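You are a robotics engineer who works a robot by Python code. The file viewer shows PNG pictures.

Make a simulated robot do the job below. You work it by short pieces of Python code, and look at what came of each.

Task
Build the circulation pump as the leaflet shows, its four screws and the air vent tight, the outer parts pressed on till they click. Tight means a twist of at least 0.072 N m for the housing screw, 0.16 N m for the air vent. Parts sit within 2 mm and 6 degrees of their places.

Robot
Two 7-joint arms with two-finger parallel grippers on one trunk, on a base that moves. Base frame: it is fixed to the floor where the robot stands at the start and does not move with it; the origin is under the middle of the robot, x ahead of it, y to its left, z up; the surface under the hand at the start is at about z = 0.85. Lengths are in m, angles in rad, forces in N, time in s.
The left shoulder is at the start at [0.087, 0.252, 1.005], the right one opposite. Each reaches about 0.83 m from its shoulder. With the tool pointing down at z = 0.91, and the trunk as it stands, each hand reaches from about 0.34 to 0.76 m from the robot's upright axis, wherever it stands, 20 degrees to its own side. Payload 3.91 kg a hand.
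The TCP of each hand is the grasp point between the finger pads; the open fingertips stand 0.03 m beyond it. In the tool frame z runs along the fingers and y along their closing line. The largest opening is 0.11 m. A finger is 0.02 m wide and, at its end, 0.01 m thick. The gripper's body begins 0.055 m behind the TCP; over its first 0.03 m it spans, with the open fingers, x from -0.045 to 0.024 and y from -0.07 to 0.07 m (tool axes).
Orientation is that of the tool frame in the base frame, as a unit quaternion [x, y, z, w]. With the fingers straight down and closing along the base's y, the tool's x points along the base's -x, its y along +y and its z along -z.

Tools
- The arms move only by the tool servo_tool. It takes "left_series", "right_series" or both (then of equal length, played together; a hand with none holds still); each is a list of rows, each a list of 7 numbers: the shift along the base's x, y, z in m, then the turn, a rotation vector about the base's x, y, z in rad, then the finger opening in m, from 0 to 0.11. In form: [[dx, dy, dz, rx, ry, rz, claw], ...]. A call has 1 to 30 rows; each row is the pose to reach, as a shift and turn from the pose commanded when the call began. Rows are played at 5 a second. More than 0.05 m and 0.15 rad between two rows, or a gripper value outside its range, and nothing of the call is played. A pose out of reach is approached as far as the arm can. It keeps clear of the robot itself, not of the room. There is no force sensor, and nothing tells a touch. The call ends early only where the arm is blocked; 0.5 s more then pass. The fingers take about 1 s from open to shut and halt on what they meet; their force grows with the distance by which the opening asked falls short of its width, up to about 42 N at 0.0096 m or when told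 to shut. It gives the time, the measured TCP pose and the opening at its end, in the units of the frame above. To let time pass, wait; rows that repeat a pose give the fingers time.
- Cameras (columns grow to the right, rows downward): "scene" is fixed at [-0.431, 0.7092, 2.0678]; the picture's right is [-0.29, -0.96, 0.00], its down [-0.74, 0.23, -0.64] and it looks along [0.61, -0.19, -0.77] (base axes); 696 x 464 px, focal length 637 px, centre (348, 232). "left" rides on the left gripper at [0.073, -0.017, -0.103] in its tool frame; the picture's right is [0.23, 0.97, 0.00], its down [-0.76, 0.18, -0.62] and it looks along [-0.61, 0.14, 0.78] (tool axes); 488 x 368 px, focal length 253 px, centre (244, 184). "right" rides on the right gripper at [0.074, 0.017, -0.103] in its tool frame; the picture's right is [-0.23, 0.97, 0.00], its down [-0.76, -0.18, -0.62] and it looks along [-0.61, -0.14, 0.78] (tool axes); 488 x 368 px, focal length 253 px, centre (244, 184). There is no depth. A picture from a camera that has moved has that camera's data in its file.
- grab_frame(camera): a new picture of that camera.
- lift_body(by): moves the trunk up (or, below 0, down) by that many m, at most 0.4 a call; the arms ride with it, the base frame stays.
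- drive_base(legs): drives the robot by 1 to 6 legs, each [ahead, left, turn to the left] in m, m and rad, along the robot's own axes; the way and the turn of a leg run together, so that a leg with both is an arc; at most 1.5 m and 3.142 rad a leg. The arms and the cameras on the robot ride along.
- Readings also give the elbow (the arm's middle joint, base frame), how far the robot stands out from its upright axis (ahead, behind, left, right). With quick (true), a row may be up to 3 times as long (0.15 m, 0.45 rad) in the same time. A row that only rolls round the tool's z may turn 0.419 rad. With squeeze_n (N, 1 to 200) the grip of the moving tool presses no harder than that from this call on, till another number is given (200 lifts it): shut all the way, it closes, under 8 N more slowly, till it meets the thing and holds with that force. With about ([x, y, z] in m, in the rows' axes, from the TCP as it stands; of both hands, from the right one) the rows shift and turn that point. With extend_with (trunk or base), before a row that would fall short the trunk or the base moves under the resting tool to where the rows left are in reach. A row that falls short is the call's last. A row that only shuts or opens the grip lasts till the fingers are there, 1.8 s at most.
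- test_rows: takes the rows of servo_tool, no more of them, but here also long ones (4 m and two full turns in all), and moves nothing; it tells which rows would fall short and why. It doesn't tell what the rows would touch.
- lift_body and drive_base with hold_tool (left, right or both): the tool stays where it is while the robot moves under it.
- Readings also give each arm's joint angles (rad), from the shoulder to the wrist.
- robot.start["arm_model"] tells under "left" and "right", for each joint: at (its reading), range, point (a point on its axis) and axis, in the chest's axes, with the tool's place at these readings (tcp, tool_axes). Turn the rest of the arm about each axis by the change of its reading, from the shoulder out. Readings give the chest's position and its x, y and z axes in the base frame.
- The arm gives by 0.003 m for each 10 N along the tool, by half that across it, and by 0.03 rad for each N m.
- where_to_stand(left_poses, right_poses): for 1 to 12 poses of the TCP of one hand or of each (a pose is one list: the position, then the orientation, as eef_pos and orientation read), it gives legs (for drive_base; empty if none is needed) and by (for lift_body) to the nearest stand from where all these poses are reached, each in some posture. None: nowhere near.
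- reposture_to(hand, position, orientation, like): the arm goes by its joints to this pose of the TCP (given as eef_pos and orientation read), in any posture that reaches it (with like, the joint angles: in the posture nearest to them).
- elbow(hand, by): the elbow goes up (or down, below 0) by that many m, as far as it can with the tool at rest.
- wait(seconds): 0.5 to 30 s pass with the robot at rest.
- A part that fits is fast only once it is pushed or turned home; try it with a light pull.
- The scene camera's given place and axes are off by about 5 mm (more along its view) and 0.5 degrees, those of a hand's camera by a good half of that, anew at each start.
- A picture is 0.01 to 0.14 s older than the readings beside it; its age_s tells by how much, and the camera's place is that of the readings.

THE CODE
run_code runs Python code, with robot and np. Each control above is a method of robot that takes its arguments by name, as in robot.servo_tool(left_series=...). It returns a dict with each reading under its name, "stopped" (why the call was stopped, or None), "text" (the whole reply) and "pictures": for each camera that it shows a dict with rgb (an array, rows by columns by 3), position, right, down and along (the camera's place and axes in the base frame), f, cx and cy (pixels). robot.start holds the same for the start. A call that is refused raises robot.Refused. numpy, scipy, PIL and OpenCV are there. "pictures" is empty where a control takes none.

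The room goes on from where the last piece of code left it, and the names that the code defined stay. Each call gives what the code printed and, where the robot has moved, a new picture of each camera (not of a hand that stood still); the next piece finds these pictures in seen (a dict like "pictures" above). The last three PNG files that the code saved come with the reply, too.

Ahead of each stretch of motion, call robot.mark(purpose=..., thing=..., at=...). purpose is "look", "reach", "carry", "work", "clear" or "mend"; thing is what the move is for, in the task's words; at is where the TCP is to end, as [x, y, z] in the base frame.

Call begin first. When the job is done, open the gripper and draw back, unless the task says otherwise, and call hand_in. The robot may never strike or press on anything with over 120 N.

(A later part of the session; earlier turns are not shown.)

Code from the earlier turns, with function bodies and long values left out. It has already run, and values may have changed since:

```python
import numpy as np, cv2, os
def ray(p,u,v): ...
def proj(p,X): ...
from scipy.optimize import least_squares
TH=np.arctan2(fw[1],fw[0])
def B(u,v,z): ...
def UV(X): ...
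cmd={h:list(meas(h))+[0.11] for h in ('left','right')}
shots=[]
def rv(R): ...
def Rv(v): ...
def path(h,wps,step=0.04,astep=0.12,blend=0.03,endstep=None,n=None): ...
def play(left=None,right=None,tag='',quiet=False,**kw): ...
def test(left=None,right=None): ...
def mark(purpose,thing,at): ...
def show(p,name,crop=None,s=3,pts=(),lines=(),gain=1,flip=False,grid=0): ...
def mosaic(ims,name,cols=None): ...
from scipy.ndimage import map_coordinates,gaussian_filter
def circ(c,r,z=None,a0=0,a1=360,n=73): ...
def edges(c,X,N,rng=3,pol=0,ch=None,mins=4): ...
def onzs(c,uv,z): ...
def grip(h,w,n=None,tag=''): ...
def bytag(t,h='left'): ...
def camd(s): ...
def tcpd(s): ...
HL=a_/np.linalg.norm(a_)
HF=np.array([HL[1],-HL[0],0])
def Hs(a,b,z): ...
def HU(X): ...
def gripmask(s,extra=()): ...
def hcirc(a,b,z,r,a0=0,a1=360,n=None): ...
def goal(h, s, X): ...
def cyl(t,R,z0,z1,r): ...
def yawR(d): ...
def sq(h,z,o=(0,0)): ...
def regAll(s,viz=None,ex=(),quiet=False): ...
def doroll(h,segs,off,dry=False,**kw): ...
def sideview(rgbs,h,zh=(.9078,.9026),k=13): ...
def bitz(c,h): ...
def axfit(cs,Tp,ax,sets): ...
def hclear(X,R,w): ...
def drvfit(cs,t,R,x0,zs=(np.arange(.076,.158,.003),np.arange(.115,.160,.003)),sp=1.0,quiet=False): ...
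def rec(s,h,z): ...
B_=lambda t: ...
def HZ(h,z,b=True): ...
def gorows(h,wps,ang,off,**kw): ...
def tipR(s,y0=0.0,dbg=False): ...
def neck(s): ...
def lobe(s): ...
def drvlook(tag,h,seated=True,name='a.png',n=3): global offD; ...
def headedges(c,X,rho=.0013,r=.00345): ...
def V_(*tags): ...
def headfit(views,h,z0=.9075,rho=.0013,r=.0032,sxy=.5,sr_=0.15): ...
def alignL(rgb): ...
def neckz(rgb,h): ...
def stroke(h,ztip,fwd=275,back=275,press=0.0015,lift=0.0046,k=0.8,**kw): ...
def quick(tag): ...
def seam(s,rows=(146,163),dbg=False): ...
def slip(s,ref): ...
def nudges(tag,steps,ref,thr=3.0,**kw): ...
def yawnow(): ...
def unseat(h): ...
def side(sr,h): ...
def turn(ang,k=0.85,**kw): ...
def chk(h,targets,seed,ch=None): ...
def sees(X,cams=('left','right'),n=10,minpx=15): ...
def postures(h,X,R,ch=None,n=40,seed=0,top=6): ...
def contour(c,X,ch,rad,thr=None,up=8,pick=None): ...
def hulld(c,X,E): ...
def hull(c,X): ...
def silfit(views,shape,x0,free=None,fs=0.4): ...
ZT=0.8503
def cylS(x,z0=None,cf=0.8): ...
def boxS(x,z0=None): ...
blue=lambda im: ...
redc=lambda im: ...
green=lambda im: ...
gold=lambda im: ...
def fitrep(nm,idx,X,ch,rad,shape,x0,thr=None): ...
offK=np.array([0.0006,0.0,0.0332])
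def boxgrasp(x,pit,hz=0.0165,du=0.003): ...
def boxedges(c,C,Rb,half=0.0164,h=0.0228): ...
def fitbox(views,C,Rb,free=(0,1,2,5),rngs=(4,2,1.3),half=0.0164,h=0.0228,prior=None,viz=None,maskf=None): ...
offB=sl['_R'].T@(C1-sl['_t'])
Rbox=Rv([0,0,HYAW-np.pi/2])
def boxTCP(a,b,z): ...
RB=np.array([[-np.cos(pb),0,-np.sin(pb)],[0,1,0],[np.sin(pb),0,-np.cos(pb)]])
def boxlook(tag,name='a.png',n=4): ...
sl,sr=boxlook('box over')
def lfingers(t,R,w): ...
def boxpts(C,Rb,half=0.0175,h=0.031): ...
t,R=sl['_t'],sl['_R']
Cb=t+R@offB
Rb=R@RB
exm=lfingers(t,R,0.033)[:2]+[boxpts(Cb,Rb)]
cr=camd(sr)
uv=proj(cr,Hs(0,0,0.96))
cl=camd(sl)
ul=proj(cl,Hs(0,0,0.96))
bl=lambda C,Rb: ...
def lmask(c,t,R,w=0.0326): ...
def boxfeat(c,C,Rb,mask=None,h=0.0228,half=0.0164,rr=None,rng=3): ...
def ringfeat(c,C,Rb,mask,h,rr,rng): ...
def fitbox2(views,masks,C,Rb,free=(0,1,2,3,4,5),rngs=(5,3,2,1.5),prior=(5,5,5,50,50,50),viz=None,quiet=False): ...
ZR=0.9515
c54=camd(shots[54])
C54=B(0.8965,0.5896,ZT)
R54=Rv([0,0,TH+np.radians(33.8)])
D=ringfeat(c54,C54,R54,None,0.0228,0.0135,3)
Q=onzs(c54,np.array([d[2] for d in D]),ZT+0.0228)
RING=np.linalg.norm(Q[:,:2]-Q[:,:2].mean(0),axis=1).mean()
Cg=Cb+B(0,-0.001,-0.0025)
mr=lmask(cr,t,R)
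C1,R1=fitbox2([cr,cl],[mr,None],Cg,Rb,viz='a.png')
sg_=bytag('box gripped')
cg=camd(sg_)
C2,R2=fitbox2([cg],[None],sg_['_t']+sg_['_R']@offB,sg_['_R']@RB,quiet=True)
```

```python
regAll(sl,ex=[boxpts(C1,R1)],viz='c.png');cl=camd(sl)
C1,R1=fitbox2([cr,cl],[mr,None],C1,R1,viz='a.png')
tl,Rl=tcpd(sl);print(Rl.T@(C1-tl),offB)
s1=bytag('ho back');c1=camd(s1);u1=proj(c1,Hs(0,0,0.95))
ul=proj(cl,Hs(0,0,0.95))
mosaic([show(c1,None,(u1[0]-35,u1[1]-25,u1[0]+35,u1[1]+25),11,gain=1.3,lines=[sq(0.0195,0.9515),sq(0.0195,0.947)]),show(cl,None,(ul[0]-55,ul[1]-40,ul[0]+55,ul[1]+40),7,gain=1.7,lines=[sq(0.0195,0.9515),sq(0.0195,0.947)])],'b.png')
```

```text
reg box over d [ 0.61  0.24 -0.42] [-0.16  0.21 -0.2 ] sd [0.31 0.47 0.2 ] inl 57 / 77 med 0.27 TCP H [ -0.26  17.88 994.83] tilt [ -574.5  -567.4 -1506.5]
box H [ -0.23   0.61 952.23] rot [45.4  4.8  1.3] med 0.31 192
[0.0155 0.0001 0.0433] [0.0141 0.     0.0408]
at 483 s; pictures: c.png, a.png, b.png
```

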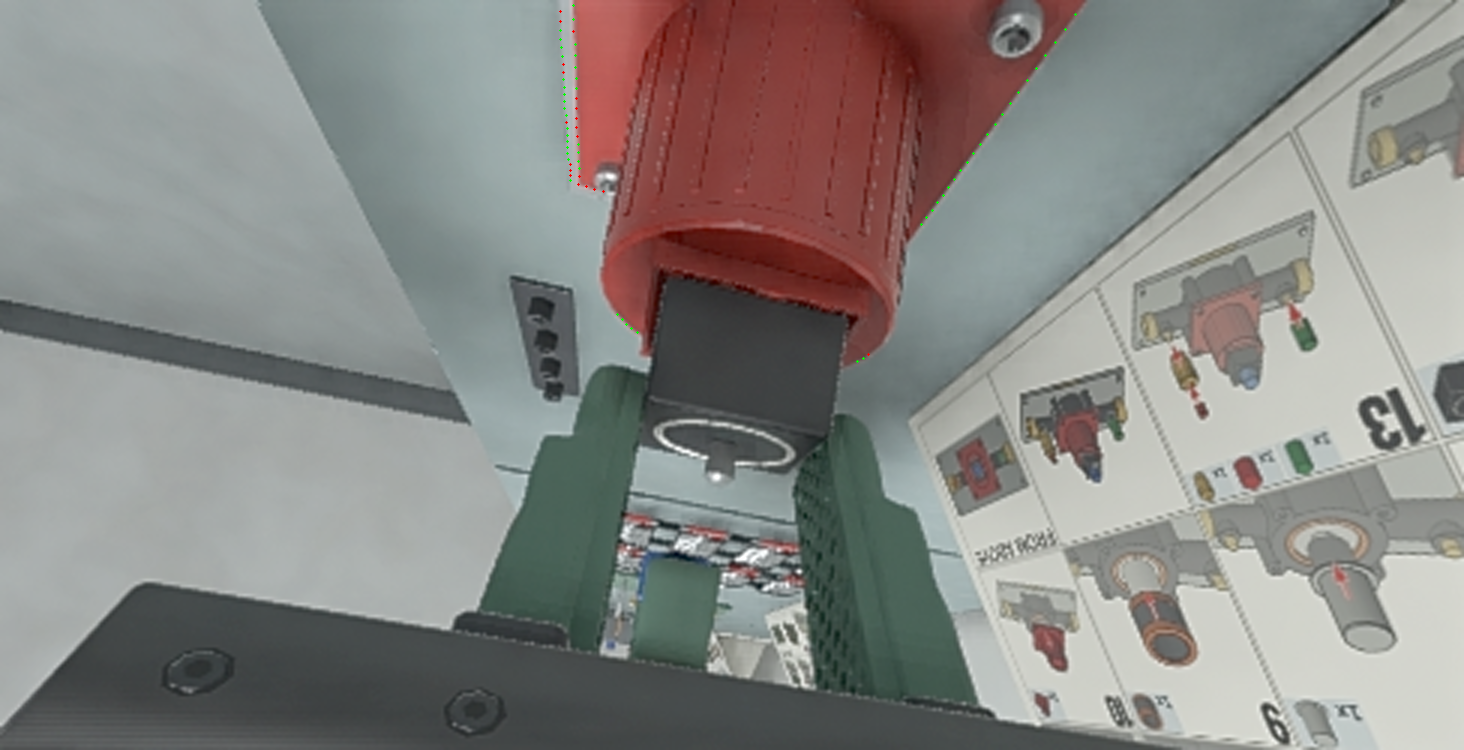

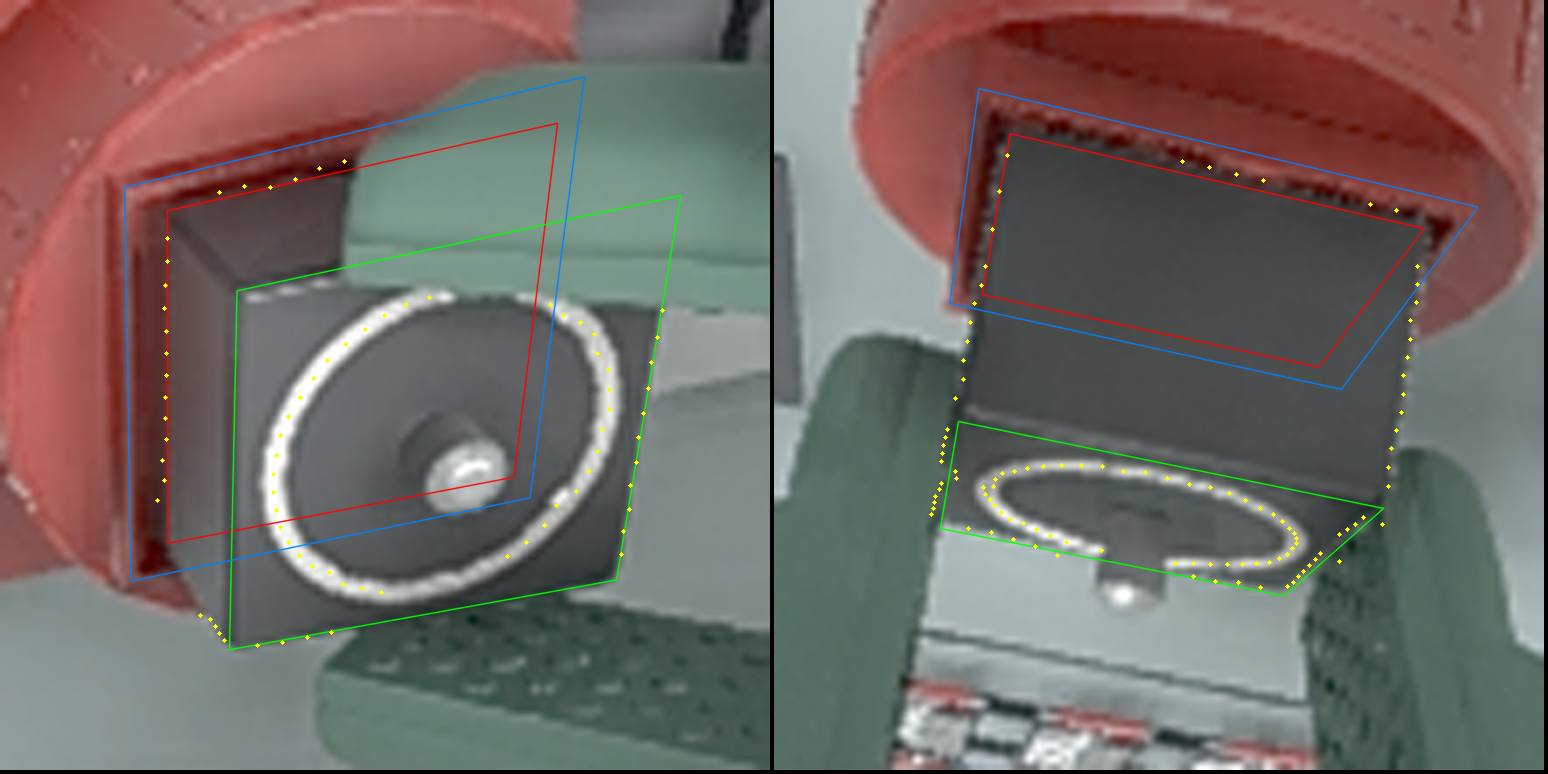

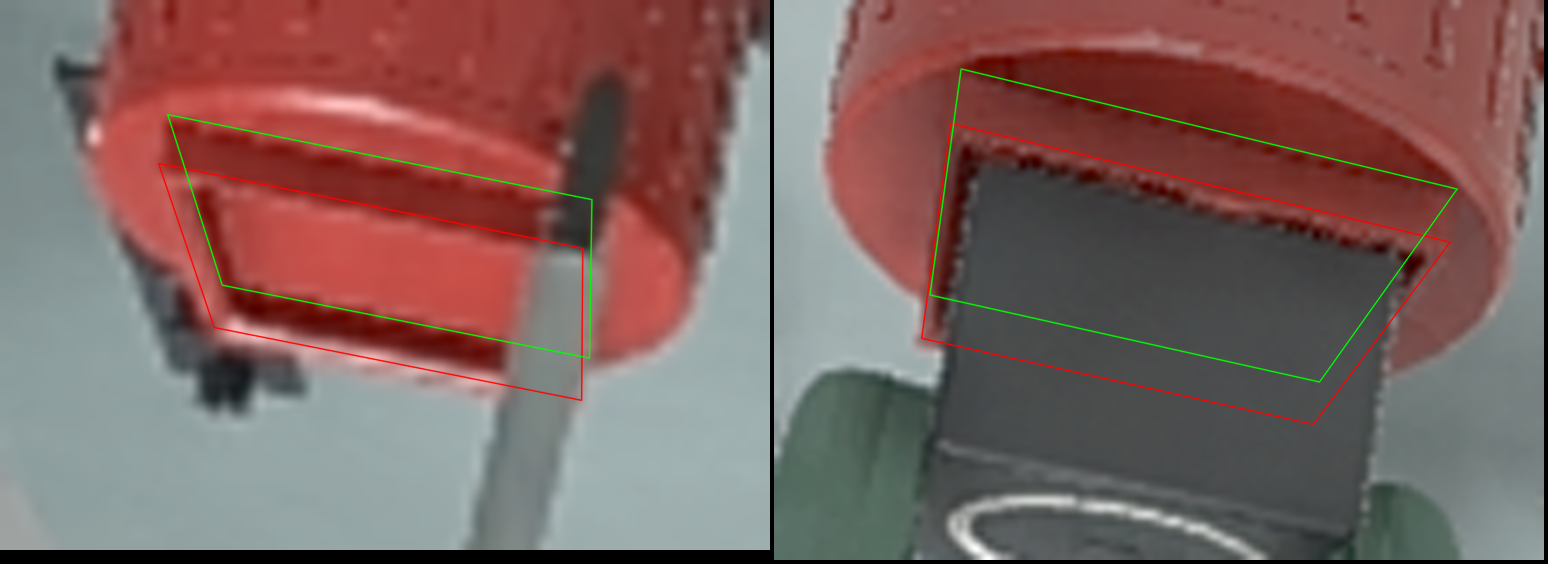

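```python
offB=Rl.T@(C1-tl);RB=Rl.T@R1
def about(h,off,rot,shift):
    p,R,w=cmd[h];A=p+R@off;Rn=Rv(rot)@R;return (A+shift-Rn@off,Rn,w)
rot=-0.044*HF
p1=about('left',offB,rot,HF*0.0002-HL*0.0005)
ps=[about('left',offB,rot/2,np.zeros(3)),p1]+[(p1[0]+[0,0,-d],p1[1],0.0) for d in (0.0012,0.0024,0.0036,0.0044)]
mark('carry','terminal box',ps[-1][0])
r=play(left=ps)
def boxmeas(tag,guess=None,viz='a.png'):
    sl,sr=boxlook(tag);t,R=sl['_t'],sl['_R'];Cb,Rb=guess or (t+R@offB,R@RB)
    regAll(sr,ex=lfingers(t,R,sl['w'])[:2]+[boxpts(Cb,Rb)],quiet=True);regAll(sl,ex=[boxpts(Cb,Rb)],quiet=True)
    cr,cl=camd(sr),camd(sl);tl,Rl=tcpd(sl)
    C1,R1=fitbox2([cr,cl],[lmask(cr,tl,Rl,sl['w']),None],Cb,Rb,viz=viz)
    print('in tool',np.round(Rl.T@(C1-tl)*1e3,2),'TCP H',np.round(HU(tl)*1e3,2),'cmd',np.round(HU(cmd['left'][0])*1e3,2))
    return sl,sr,C1,R1
sl,sr,C1,R1=boxmeas('box in1')
```

```text
left t 483.9 uvz [0.4896 0.1946 0.9915] err mm [-0.53  0.48  0.86] rot err [-0.0005 -0.0032 -0.0033] w 0.0326 q [-0.648, 2.419, 0.471, 2.407, 0.499, -0.054, 0.953]
left box in1 TCP [0.4892 0.1949 0.9919] err mm [-0.95  0.81  1.3 ] rot mrad [-1.3 -3.  -3.7] w 0.0326
box H [ -0.18  -0.65 949.6 ] rot [ -1.6  11.8 -30.7] med 0.33 187
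in tool [15.13 -0.08 43.81] TCP H [ -0.16  19.19 991.49] cmd [  0.15  18.   990.64]
at 484 s; pictures: scene, left, a.png
```

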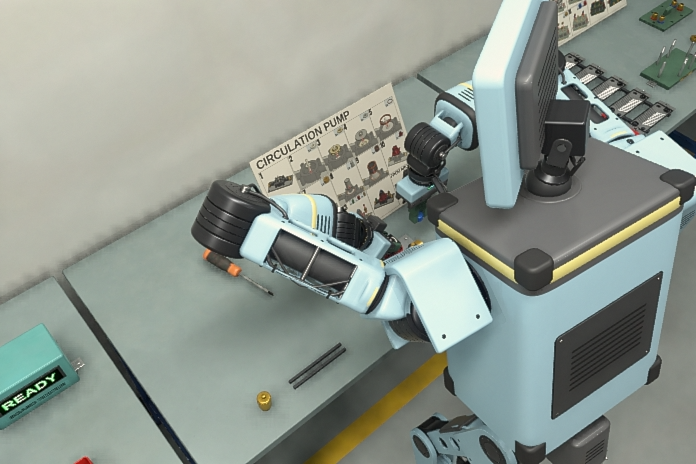

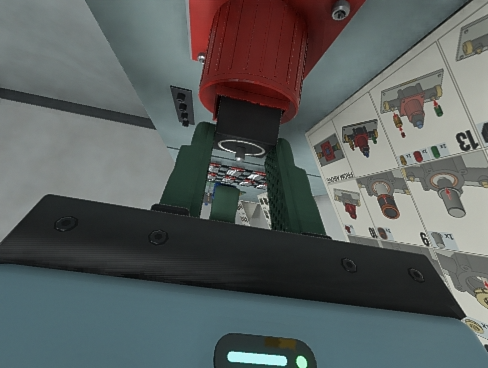

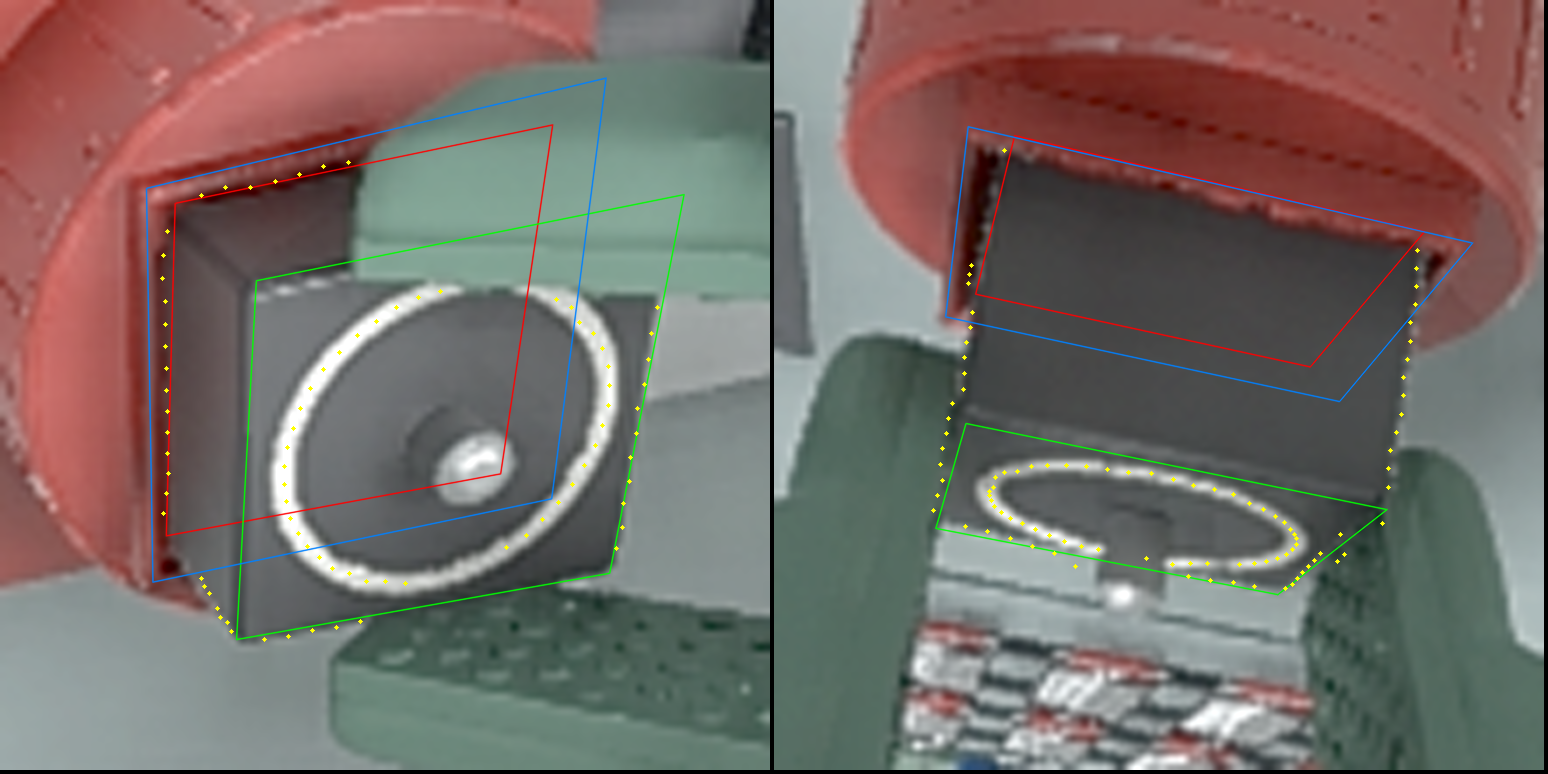

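```python
p,R,w=cmd['left']
ps=[(p+[0,0,-d]-HL*max(d-0.002,0)*0.25,R,0.0) for d in (0.0015,0.003,0.0045,0.006,0.007)]
mark('work','terminal box',ps[-1][0])
r=play(left=ps)
sl,sr,C1,R1=boxmeas('box in2',guess=(Hs(0,0,0.9475),Rbox))
```

```text
left t 485.1 uvz [0.4895 0.1956 0.9918] err mm [-0.61  2.75  8.16] rot err [-0.0001 -0.0025 -0.0022] w 0.0326 q [-0.658, 2.416, 0.476, 2.403, 0.497, -0.054, 0.949]
left box in2 TCP [0.4894 0.1949 0.9912] err mm [-0.67  2.05  7.55] rot mrad [-2.3 -3.3 -1.9] w 0.0326
box H [ -0.43  -1.08 948.58] rot [ -4.5   9.6 -24.9] med 0.31 187
in tool [14.97  0.05 44.12] TCP H [ -0.56  19.13 990.56] cmd [  0.15  16.75 983.64]
at 485 s; pictures: scene, a.png
```

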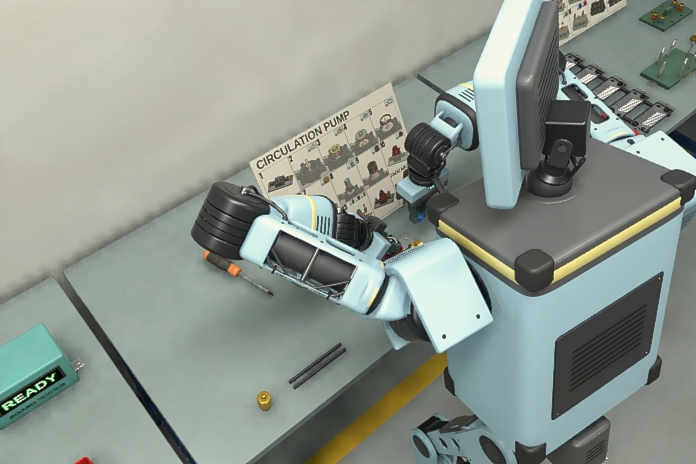

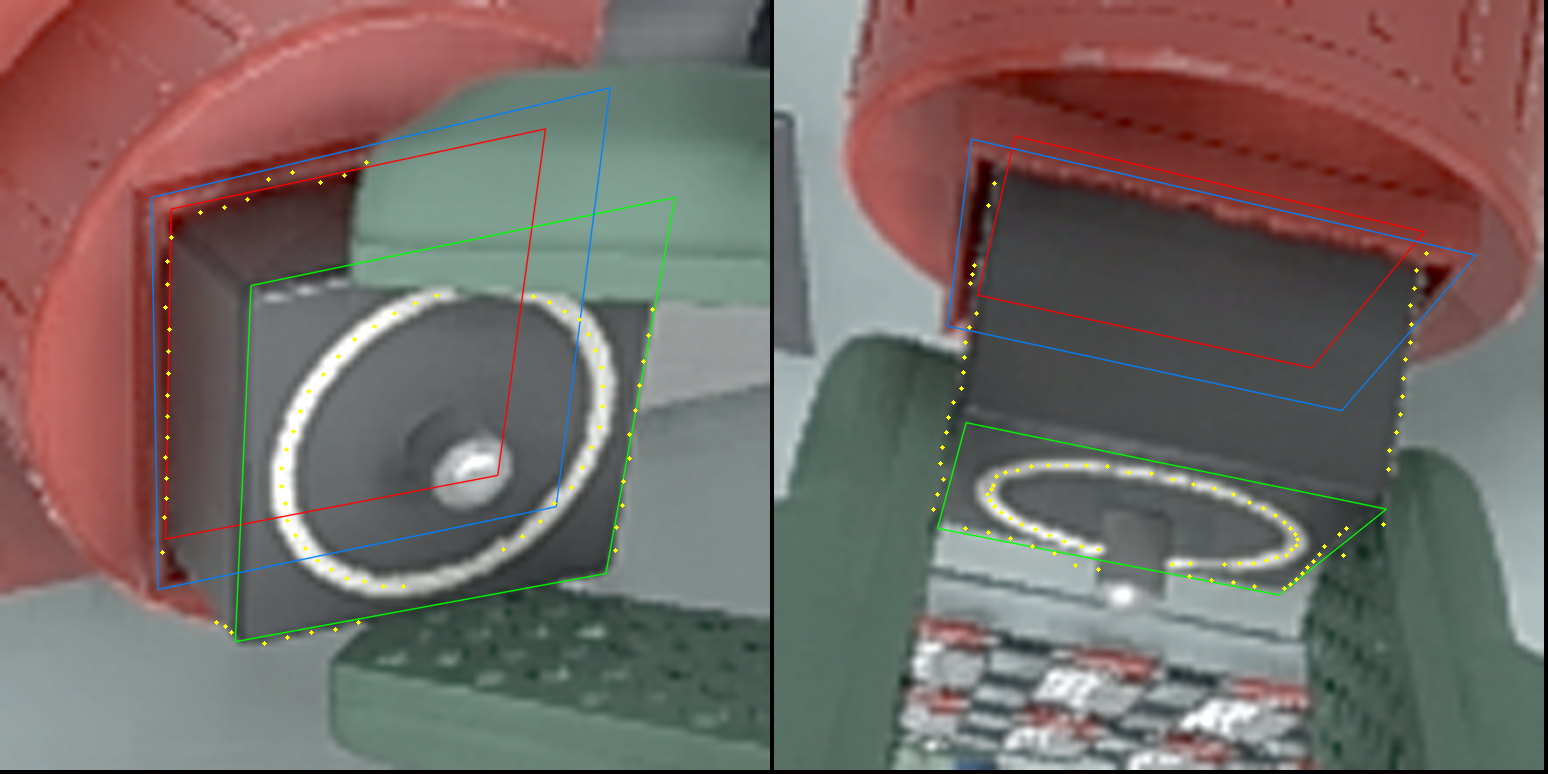

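```python
sk=bytag('knob wait','right');ck=camd(sk)
t_=np.linspace(-0.012,0.012,15)
def walledge(c,ax,sg,half,z,pol,rng=2):
    n=(HF if ax==0 else HL)*sg;tg=HL if ax==0 else HF
    X=Hs(0,0,z)+n*half+t_[:,None]*tg;E=edges(c,X,np.tile(n,(15,1)),rng,pol,None,2)
    out=[]
    for e in E:
        o,d=ray(c,*e);k=(half-(o-Hs(0,0,0))@n)/(d@n);out.append((o+k*d)[2])
    o=c['position'];return np.round(np.median(out)*1e3,2),round((o[2]-z)/(half-(o-Hs(0,0,0))@n),2),len(E)
for half in (0.0167,0.0172):
    print(half,'right cam +v wall foot',walledge(ck,1,1,half,0.947,-1),'+u wall foot',walledge(ck,0,1,half,0.947,-1),'left cam -v wall foot',walledge(c1,1,-1,half,0.947,-1))
print('outer foot +v side',walledge(c1,1,1,0.0195,0.947,1),'outer top',walledge(c1,1,1,0.0195,0.9515,-1),'far wall top',walledge(c1,1,-1,0.0172,0.9515,1,1.5),'far outer top',walledge(c1,1,-1,0.0195,0.952,0,1.5))
cl=camd(sl);print('now: outer foot',walledge(cl,1,1,0.0195,0.947,0))
# box top from the ring, by each camera alone with the box centred and level
for c_,m_ in ((camd(sr),lmask(camd(sr),*tcpd(sl))),(cl,None)):
    D=[np.array(z) for z in zip(*ringfeat(c_,C1,R1,m_,0.0228,RING,2))]
    f=least_squares(lambda y:((proj(c_,Hs(0,0,y[0]*1e-3)+D[0]@Rbox.T)-D[2])*D[1]).sum(1),[948.],loss='cauchy',f_scale=0.4);print(f.x,np.median(np.abs(f.fun)))
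```

```text
0.0167 right cam +v wall foot (np.float64(947.34), np.float64(2.17), 15) +u wall foot (np.float64(949.25), np.float64(1.97), 15) left cam -v wall foot (np.float64(947.95), np.float64(0.37), 15)
0.0172 right cam +v wall foot (np.float64(946.29), np.float64(2.16), 15) +u wall foot (np.float64(948.25), np.float64(1.96), 15) left cam -v wall foot (np.float64(947.76), np.float64(0.37), 15)
outer foot +v side (np.float64(947.52), np.float64(-0.42), 15) outer top (np.float64(952.13), np.float64(-0.4), 15) far wall top (np.float64(951.36), np.float64(0.35), 15) far outer top (np.float64(950.54), np.float64(0.35), 15)
now: outer foot (np.float64(947.79), np.float64(-0.52), 15)
[948.0687] 1.0735813343238694
[948.8429] 0.22016465398909515
at 485 s; pictures: none, as the robot has not moved
```

```python
def gap(sl):
    cl=camd(sl);D=[np.array(z) for z in zip(*ringfeat(cl,Hs(0,0,0.9483),Rbox,None,0.0228,RING,2.5))]
    f=least_squares(lambda y:((proj(cl,Hs(y[1]*1e-3,0,y[0]*1e-3)+D[0]@Rbox.T)-D[2])*D[1]).sum(1),[948.,0],loss='cauchy',f_scale=0.4)
    ft=walledge(cl,1,1,0.0195,0.9477,0)[0]
    X,N=hcirc(0,0,.9465,0.0298,50,130,25);E=edges(cl,X,N,2.5,0,None,1.5)
    print(sl['tag'],'ring',np.round(f.x,2),'foot',ft,'gap',round(f.x[0]-ft,2))
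gap(bytag('box in1'));gap(sl)
p,R,w=cmd['left']
ps=[(p+[0,0,-d]-HL*d*0.25,R,0.0) for d in (0.0015,0.003,0.004)]
r=play(left=ps)
sl,sr,C1,R1=boxmeas('box in3',guess=(Hs(0,0,0.948),Rbox));gap(sl)
```

```text
box in1 ring [949.72   0.09] foot 947.73 gap 1.99
box in2 ring [948.84  -0.4 ] foot 947.79 gap 1.05
left t 485.8 uvz [0.4895 0.1957 0.9916] err mm [-0.56  3.84 11.96] rot err [-0.0101 -0.0076 -0.0055] w 0.0326 q [-0.665, 2.41, 0.48, 2.4, 0.494, -0.052, 0.946]
left box in3 TCP [0.4895 0.1951 0.9915] err mm [-0.57  3.19 11.9 ] rot mrad [-10.9  -3.   -2.9] w 0.0326
box H [ -0.1   -0.82 948.61] rot [-7.7 13.  16.3] med 0.3 182
in tool [15.19  0.25 43.71] TCP H [ -0.42  19.31 990.28] cmd [  0.15  15.75 979.64]
box in3 ring [948.78  -0.28] foot 947.57 gap 1.21
at 486 s; pictures: scene, a.png
```

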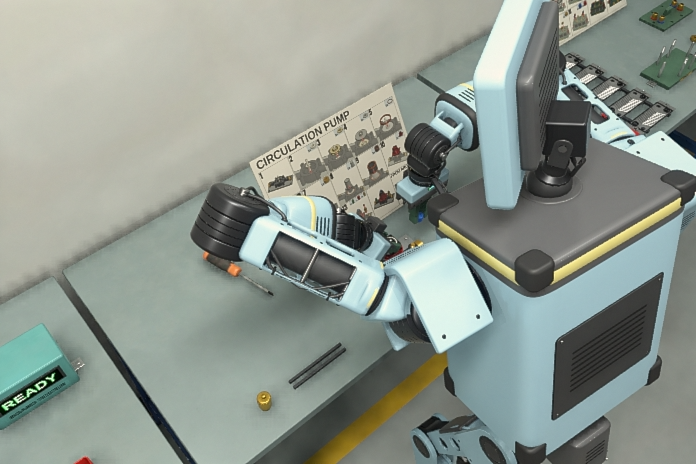

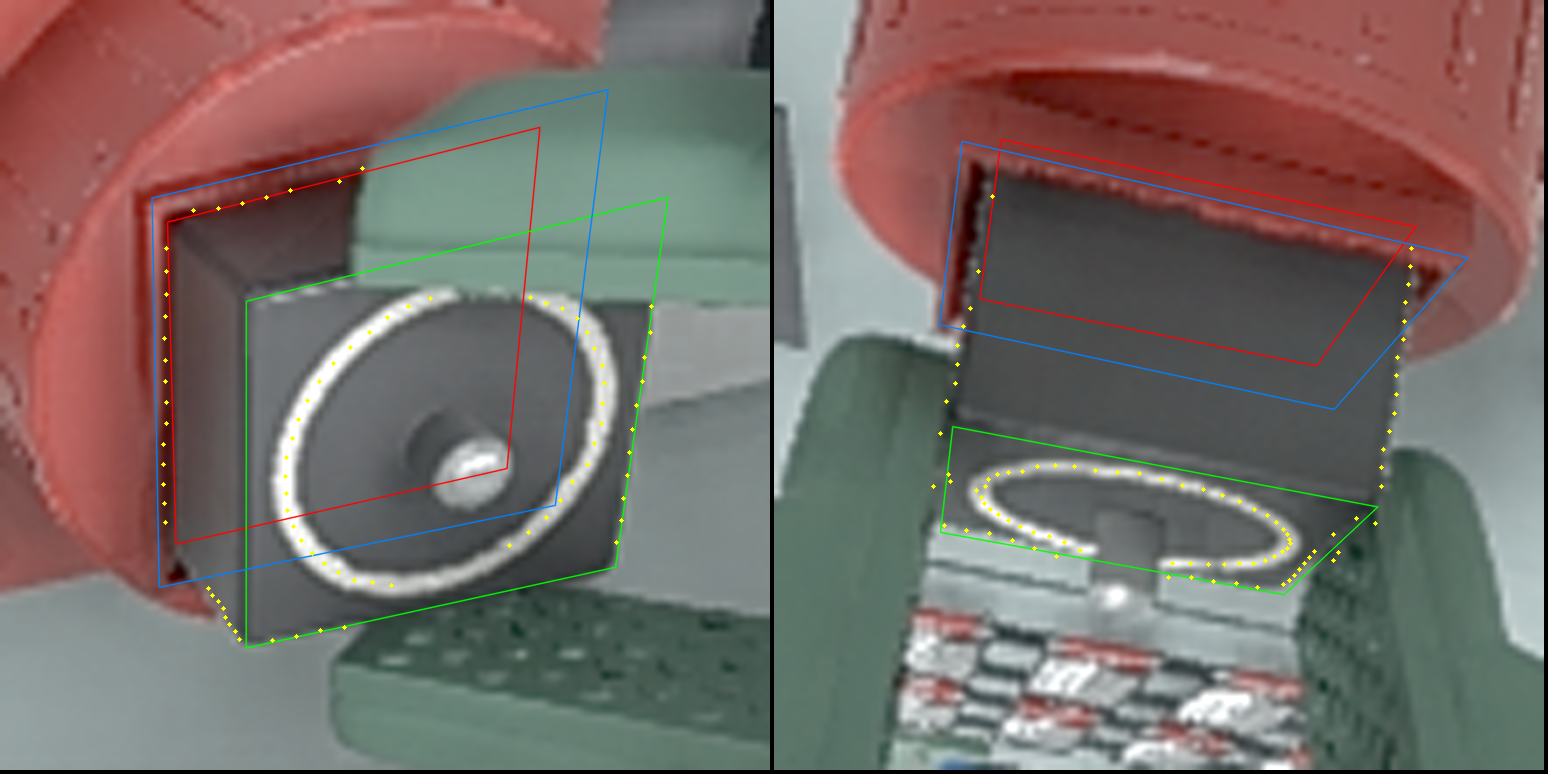

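```python
p,R,w=cmd['left']
pn=p+[0,0,0.0100]+HL*0.0025
r=play(left=[(p+(pn-p)*f,R,0.0) for f in (0.4,0.75,1.0)],quiet=True)
ps=[(pn+[0,0,d],R,0.0) for d in (0.0005,0.002,0.0035,0.005,0.0062)]
mark('work','terminal box',ps[-1][0])
r=play(left=ps,squeeze_n=3)
sl,sr,C1,R1=boxmeas('box pull',guess=(Hs(0,0,0.9495),Rbox));gap(sl)
```

```text
left t 488.1 uvz [0.4906 0.1946 0.9947] err mm [ 0.45  0.23 -1.14] rot err [ 0.0012  0.0042 -0.0015] w 0.0339 q [-0.634, 2.429, 0.466, 2.409, 0.511, -0.045, 0.958]
left box pull TCP [0.4899 0.1945 0.9942] err mm [-0.17  0.16 -1.63] rot mrad [ 3.1  4.  -2.2] w 0.0339
box H [ -0.17  -0.78 948.66] rot [-0.8  1.8  1.6] med 0.25 193
in tool [17.26  0.29 45.77] TCP H [ -0.22  18.72 993.52] cmd [  0.15  18.25 995.84]
box pull ring [948.89  -0.34] foot 947.93 gap 0.96
at 488 s; pictures: scene, left, a.png
```

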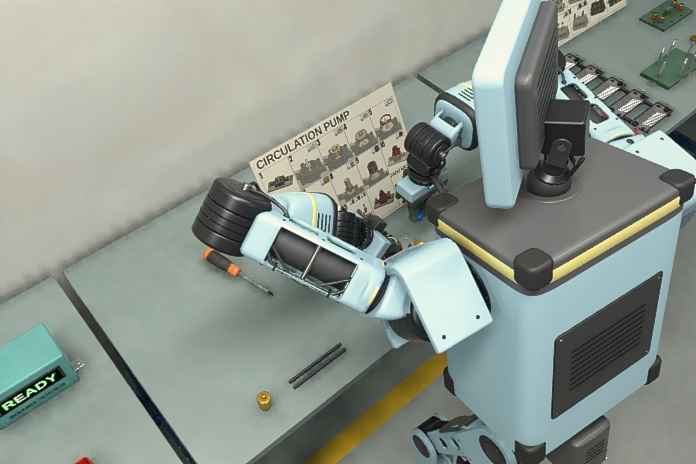

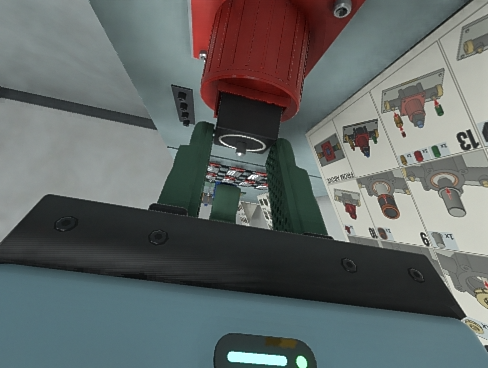

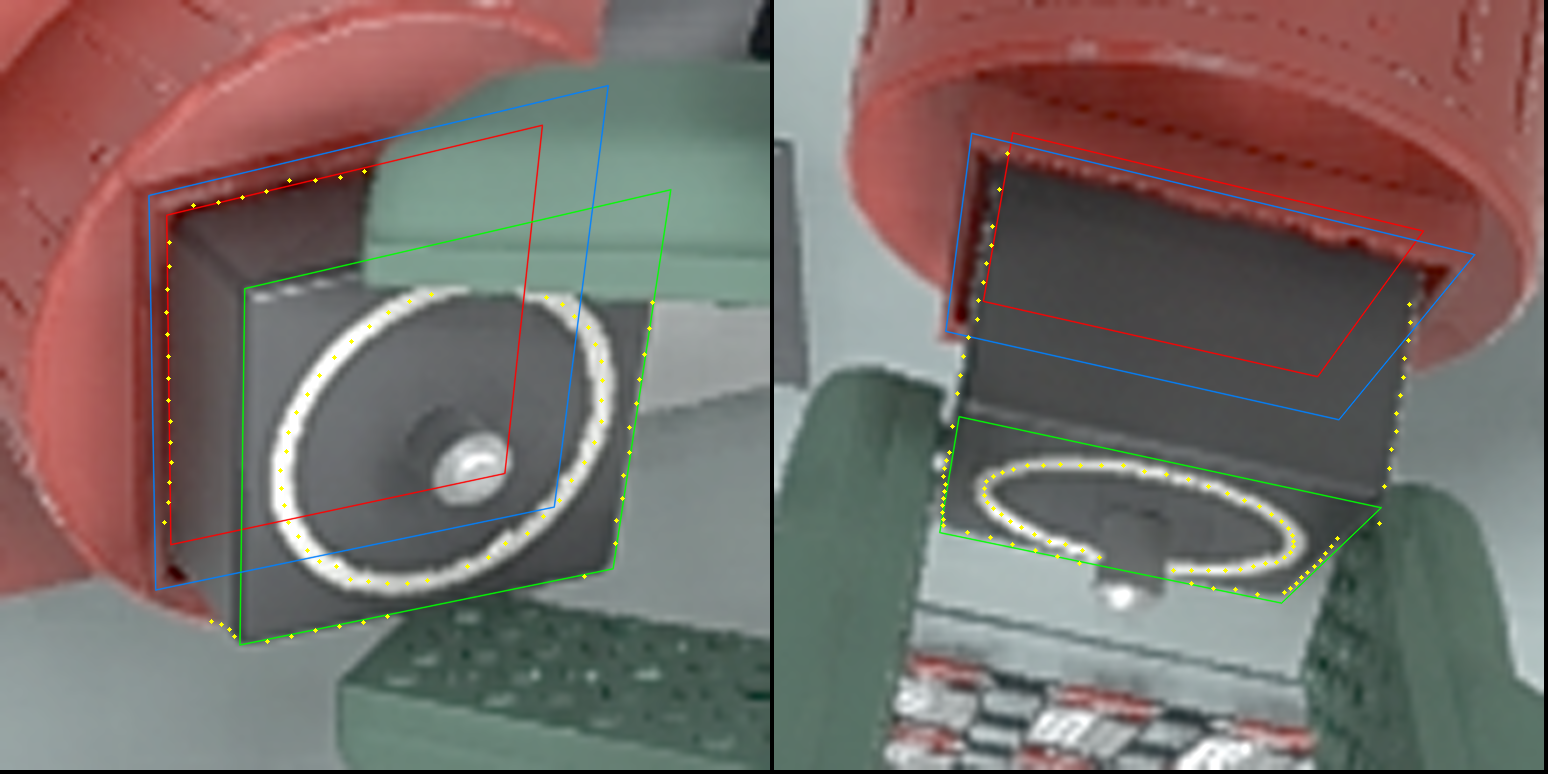

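```python
cr,cl=camd(sr),camd(sl)
ims=[]
for c_,k in ((cr,22),(cl,22)):
    uv=proj(c_,Hs(0,0,0.976))
    ims.append(show(c_,None,(uv[0]-16,uv[1]-16,uv[0]+16,uv[1]+16),k,gain=1.8,lines=[circ(Hs(-0.0002,-0.0005,0),0.003,z) for z in (0.9717,0.979)]+[[Hs(-0.0002,-0.0005,0.9717),Hs(-0.0002,-0.0005,0.981)]]))
mosaic(ims,'a.png')
```

```text
at 488 s; pictures: a.png
```

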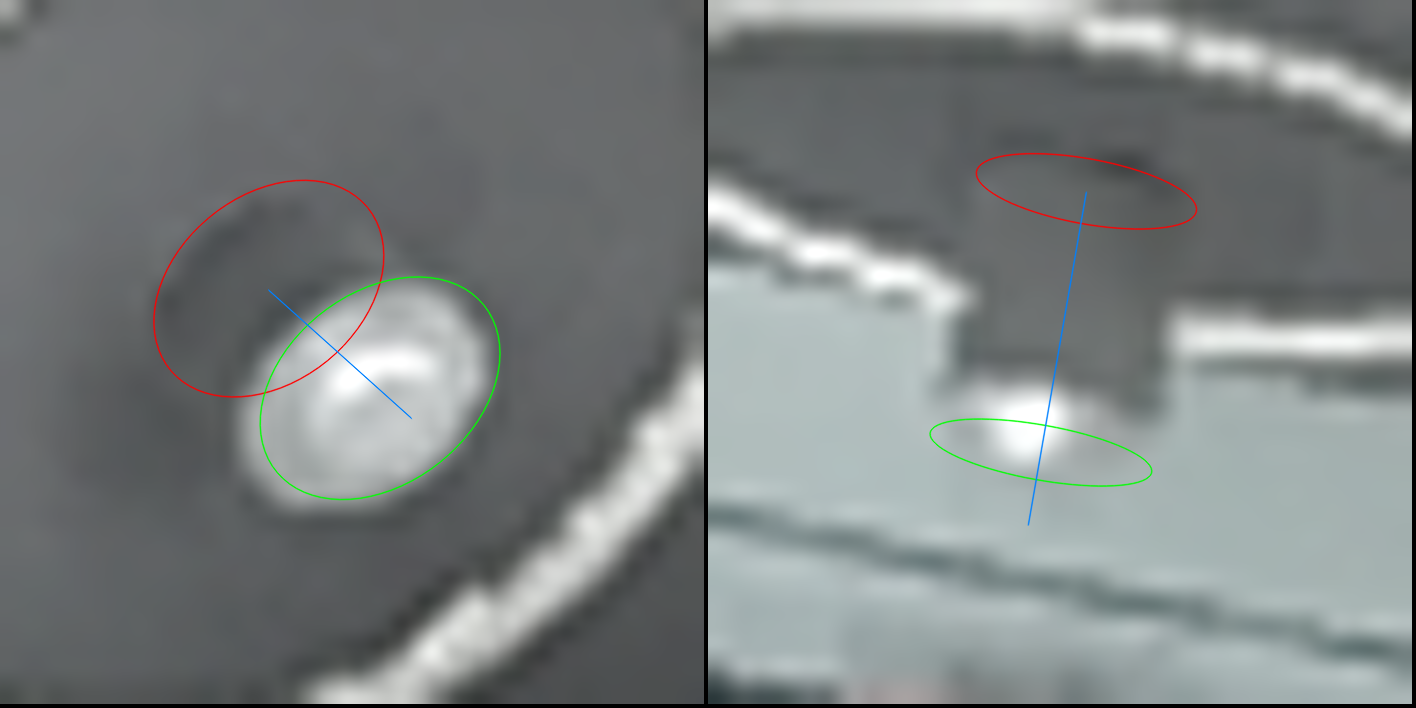

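```python
PEG=Hs(0,-0.0006,0.9797)
XLs=Hs(0,0.115,1.0)
mark('clear','terminal box',XLs)
r=grip('left',0.052,200)
psL=path('left',[(XLs,None,None)],step=0.025,endstep=0.012)
XRk=goal('right',sr,PEG+[0,0,0.003]-tcpd(sr)[1]@offK)
psR=path('right',[(XRk+[0,0,0.004]-HL*0.01,None,None),(XRk,None,None)],step=0.02,blend=0.01,endstep=0.003)
psR=[tuple(cmd['right'])]+psR
print(len(psL),len(psR));test(left=psL,right=psR)
mark('carry','blue knob',XRk)
r=play(left=psL,right=psR)
def knobmeas(tag,viz='a.png'):
    sl,sr=boxlook(tag);t,R=sr['_t'],sr['_R']
    regAll(sr,ex=[boxpts(Hs(0,0,.948),Rbox),cyl(t+R@offK,np.eye(3),0,0.013,0.0105)]);regAll(sl,ex=[boxpts(Hs(0,0,.948),Rbox)],quiet=True)
    t,R=tcpd(sr);K=t+R@offK;print('knob bottom H',np.round(HU(K)*1e3,2),'ez',round((t-cmd['right'][0])[2]*1e3,2))
    cr,cl=camd(sr),camd(sl);ims=[]
    for c_,hw,k in ((cr,42,9),(cl,27,14)):
        uv=proj(c_,Hs(0,0,0.98));ims.append(show(c_,None,(uv[0]-hw,uv[1]-hw,uv[0]+hw,uv[1]+hw),k,gain=1.8,lines=[circ(K,0.01),circ(K+[0,0,0.0125],0.01),circ(PEG,RING,0.9718),circ(PEG,0.003)]))
    mosaic(ims,viz);return sl,sr,K
sl,sr,K=knobmeas('knob over')
```

```text
left t 488.7 uvz [0.4913 0.1949 0.9962] err mm [1.15 0.57 0.36] rot err [ 0.0004 -0.0051 -0.0012] w 0.0517 q [-0.635, 2.419, 0.469, 2.412, 0.506, -0.051, 0.953]
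6 9
Traceback (most recent call last):
  File "code243", line 10, in <module>
    print(len(psL),len(psR));test(left=psL,right=psR)
                             ~~~~^^^^^^^^^^^^^^^^^^^^
  File "code5", line 71, in test
    r=robot.test_rows(**{h+'_series':rows(h,D[h][:30]) for h in D});print(r['text']);return r
Refused: give rows for one hand, or as many for the one as for the other
at 489 s; pictures: scene, left
```

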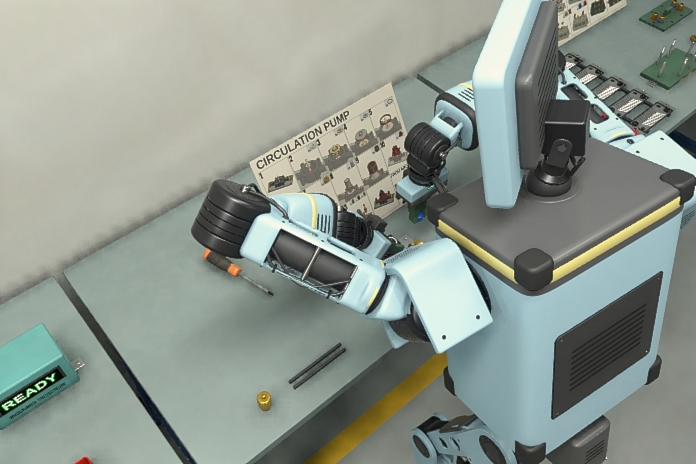

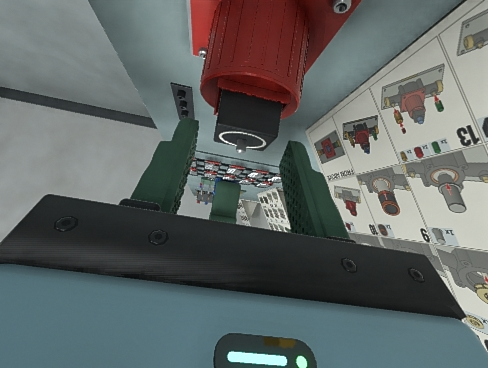

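```python
def inhand(s,ch,r_,h_,off,rad=30,free=(0,1)):
    """outline fit of an upright cylinder held in the fingers; returns its bottom centre in the tool frame"""
    c=camd(s);t,R=tcpd(s);E=contour(c,t+R@(off-[0,0,h_/2]),ch,rad)
    a=np.linspace(0,2*np.pi,49)[:-1]
    def shape(x): return t+np.concatenate([np.c_[(r_-dr)*np.cos(a),(r_-dr)*np.sin(a),a*0-dz] for dr,dz in ((0,0),(0,h_-0.0008),(0.0008,h_))]+[np.zeros((0,3))])@R.T+R@(x*1e-3)
    x,m=silfit([(c,E)],shape,off*1e3,free=list(free),fs=0.3);return np.round(x,2),round(m,2)
for tg in ('knob gripped','knob wait','box pull'): print(tg,inhand(bytag(tg,'right'),blue,0.01,0.013,offK))
psL=psL+[psL[-1]]*(len(psR)-len(psL));test(left=psL,right=psR)
print([round(HU(p[0])[1]-HU(q[0])[1],3) for p,q in zip(psL,psR)])
mark('carry','blue knob',XRk)
r=play(left=psL,right=psR)
def knobmeas(tag,viz='a.png'):
    sl,sr=boxlook(tag);t,R=sr['_t'],sr['_R']
    regAll(sr,ex=[boxpts(Hs(0,0,.948),Rbox),cyl(t+R@offK,np.eye(3),0,0.013,0.0105)]);regAll(sl,ex=[boxpts(Hs(0,0,.948),Rbox)],quiet=True)
    t,R=tcpd(sr);K=t+R@offK;print('knob bottom H',np.round(HU(K)*1e3,2),'ez',round((t-cmd['right'][0])[2]*1e3,2),'in hand',inhand(sr,blue,0.01,0.013,offK))
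    cr,cl=camd(sr),camd(sl);ims=[]
    for c_,hw,k in ((cr,42,9),(cl,27,14)):
        uv=proj(c_,Hs(0,0,0.98));ims.append(show(c_,None,(uv[0]-hw,uv[1]-hw,uv[0]+hw,uv[1]+hw),k,gain=1.8,lines=[circ(K,0.01),circ(K+[0,0,0.0125],0.01),circ(PEG,RING,0.9718),circ(PEG,0.003)]))
    mosaic(ims,viz);return sl,sr,K
sl,sr,K=knobmeas('knob over')
```

```text
knob gripped (array([ 0.62, -0.5 , 33.2 ]), np.float64(0.48))
knob wait (array([ 0.73, -0.48, 33.2 ]), np.float64(0.49))
box pull (array([ 0.72, -0.45, 33.2 ]), np.float64(0.5))
every row is in reach
[np.float64(0.113), np.float64(0.124), np.float64(0.129), np.float64(0.132), np.float64(0.132), np.float64(0.129), np.float64(0.122), np.float64(0.117), np.float64(0.115)]
left t 490.8 uvz [0.4907 0.2915 0.9996] err mm [-0.36  0.41 -0.4 ] rot err [ 0.0004 -0.0051 -0.0012] w 0.0517 q [-0.318, 2.318, 0.003, 2.41, 0.391, 0.227, 0.857]
right t 490.8 uvz [0.4874 0.1753 1.0164] err mm [-0.74 -0.8   0.71] rot err [-0.0039 -0.0008  0.0033] w 0.0189 q [1.948, -0.042, -1.663, 1.758, -1.513, 1.466, -1.494]
left knob over TCP [0.4911 0.2907 0.9996] err mm [ 0.05 -0.39 -0.45] rot mrad [-2.7 -4.3 -2.3] w 0.0517
reg knob over d [-0.07 -0.59 -0.14] [-1.49  0.41  1.55] sd [0.19 0.17 0.18] inl 212 / 240 med 0.16 TCP H [  -3.19   -0.69 1015.35] tilt [-4.3  1.2 -5.9]
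knob bottom H [ -3.83  -0.84 982.15] ez -0.34 in hand (array([ 1.18, -0.35, 33.2 ]), np.float64(0.49))
at 491 s; pictures: scene, right, left, a.png
```

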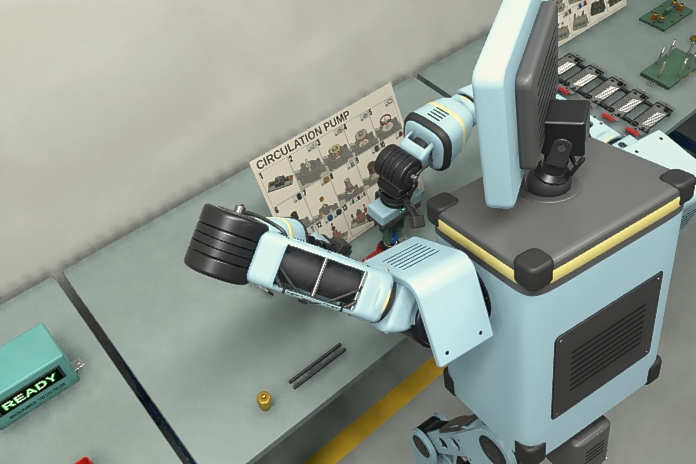

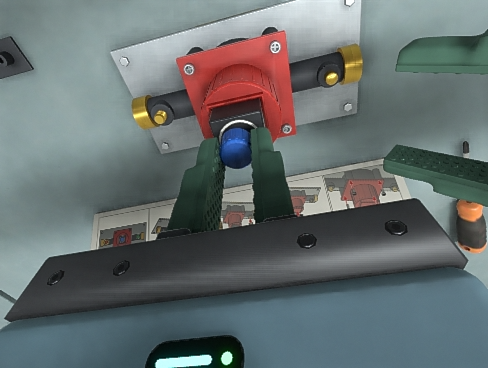

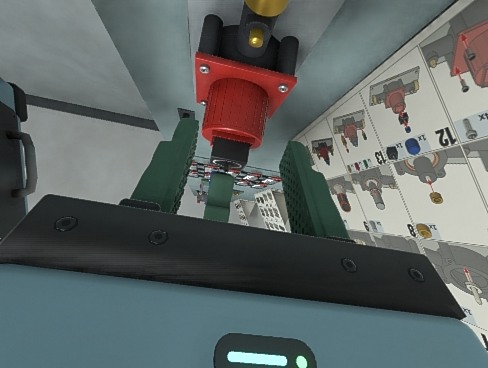

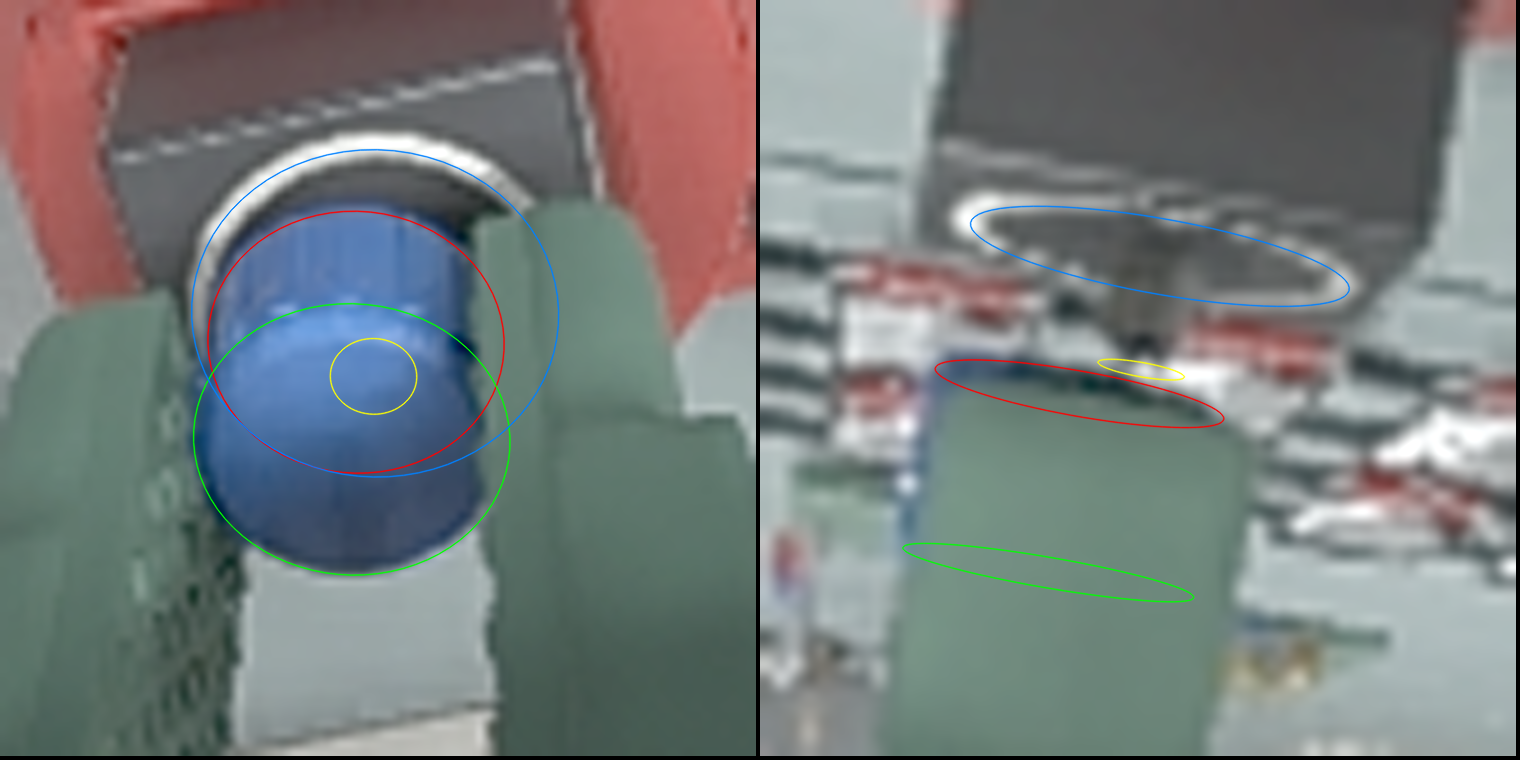

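```python
offK=np.array([0.0011,0.0,0.0332]);PEG=Hs(-0.0003,-0.0007,0.9793)
p,R,w=cmd['right']
d=HF*0.0037+np.array([0,0,-0.001])
r=play(right=[(p+d*f,R,0.0) for f in (0.5,0.85,1.0)])
sl,sr,K=knobmeas('knob over2')
```

```text
right t 491.7 uvz [0.4916 0.1774 1.0156] err mm [-0.33  1.35  0.91] rot err [-0.0039 -0.0008  0.0033] w 0.0189 q [1.944, -0.045, -1.665, 1.742, -1.515, 1.466, -1.508]
left knob over2 TCP [0.491  0.2906 0.9995] err mm [ 0.01 -0.48 -0.46] rot mrad [-2.6 -4.3 -2.4] w 0.0517
reg knob over2 d [-0.68 -0.97 -0.66] [-1.18  0.82  1.9 ] sd [0.2  0.17 0.19] inl 204 / 236 med 0.18 TCP H [   1.02    0.22 1014.32] tilt [-4.8  1.9 -6.4]
knob bottom H [ -0.14   0.06 981.12] ez -0.37 in hand (array([ 1.23, -0.36, 33.2 ]), np.float64(0.49))
at 492 s; pictures: scene, right, a.png
```

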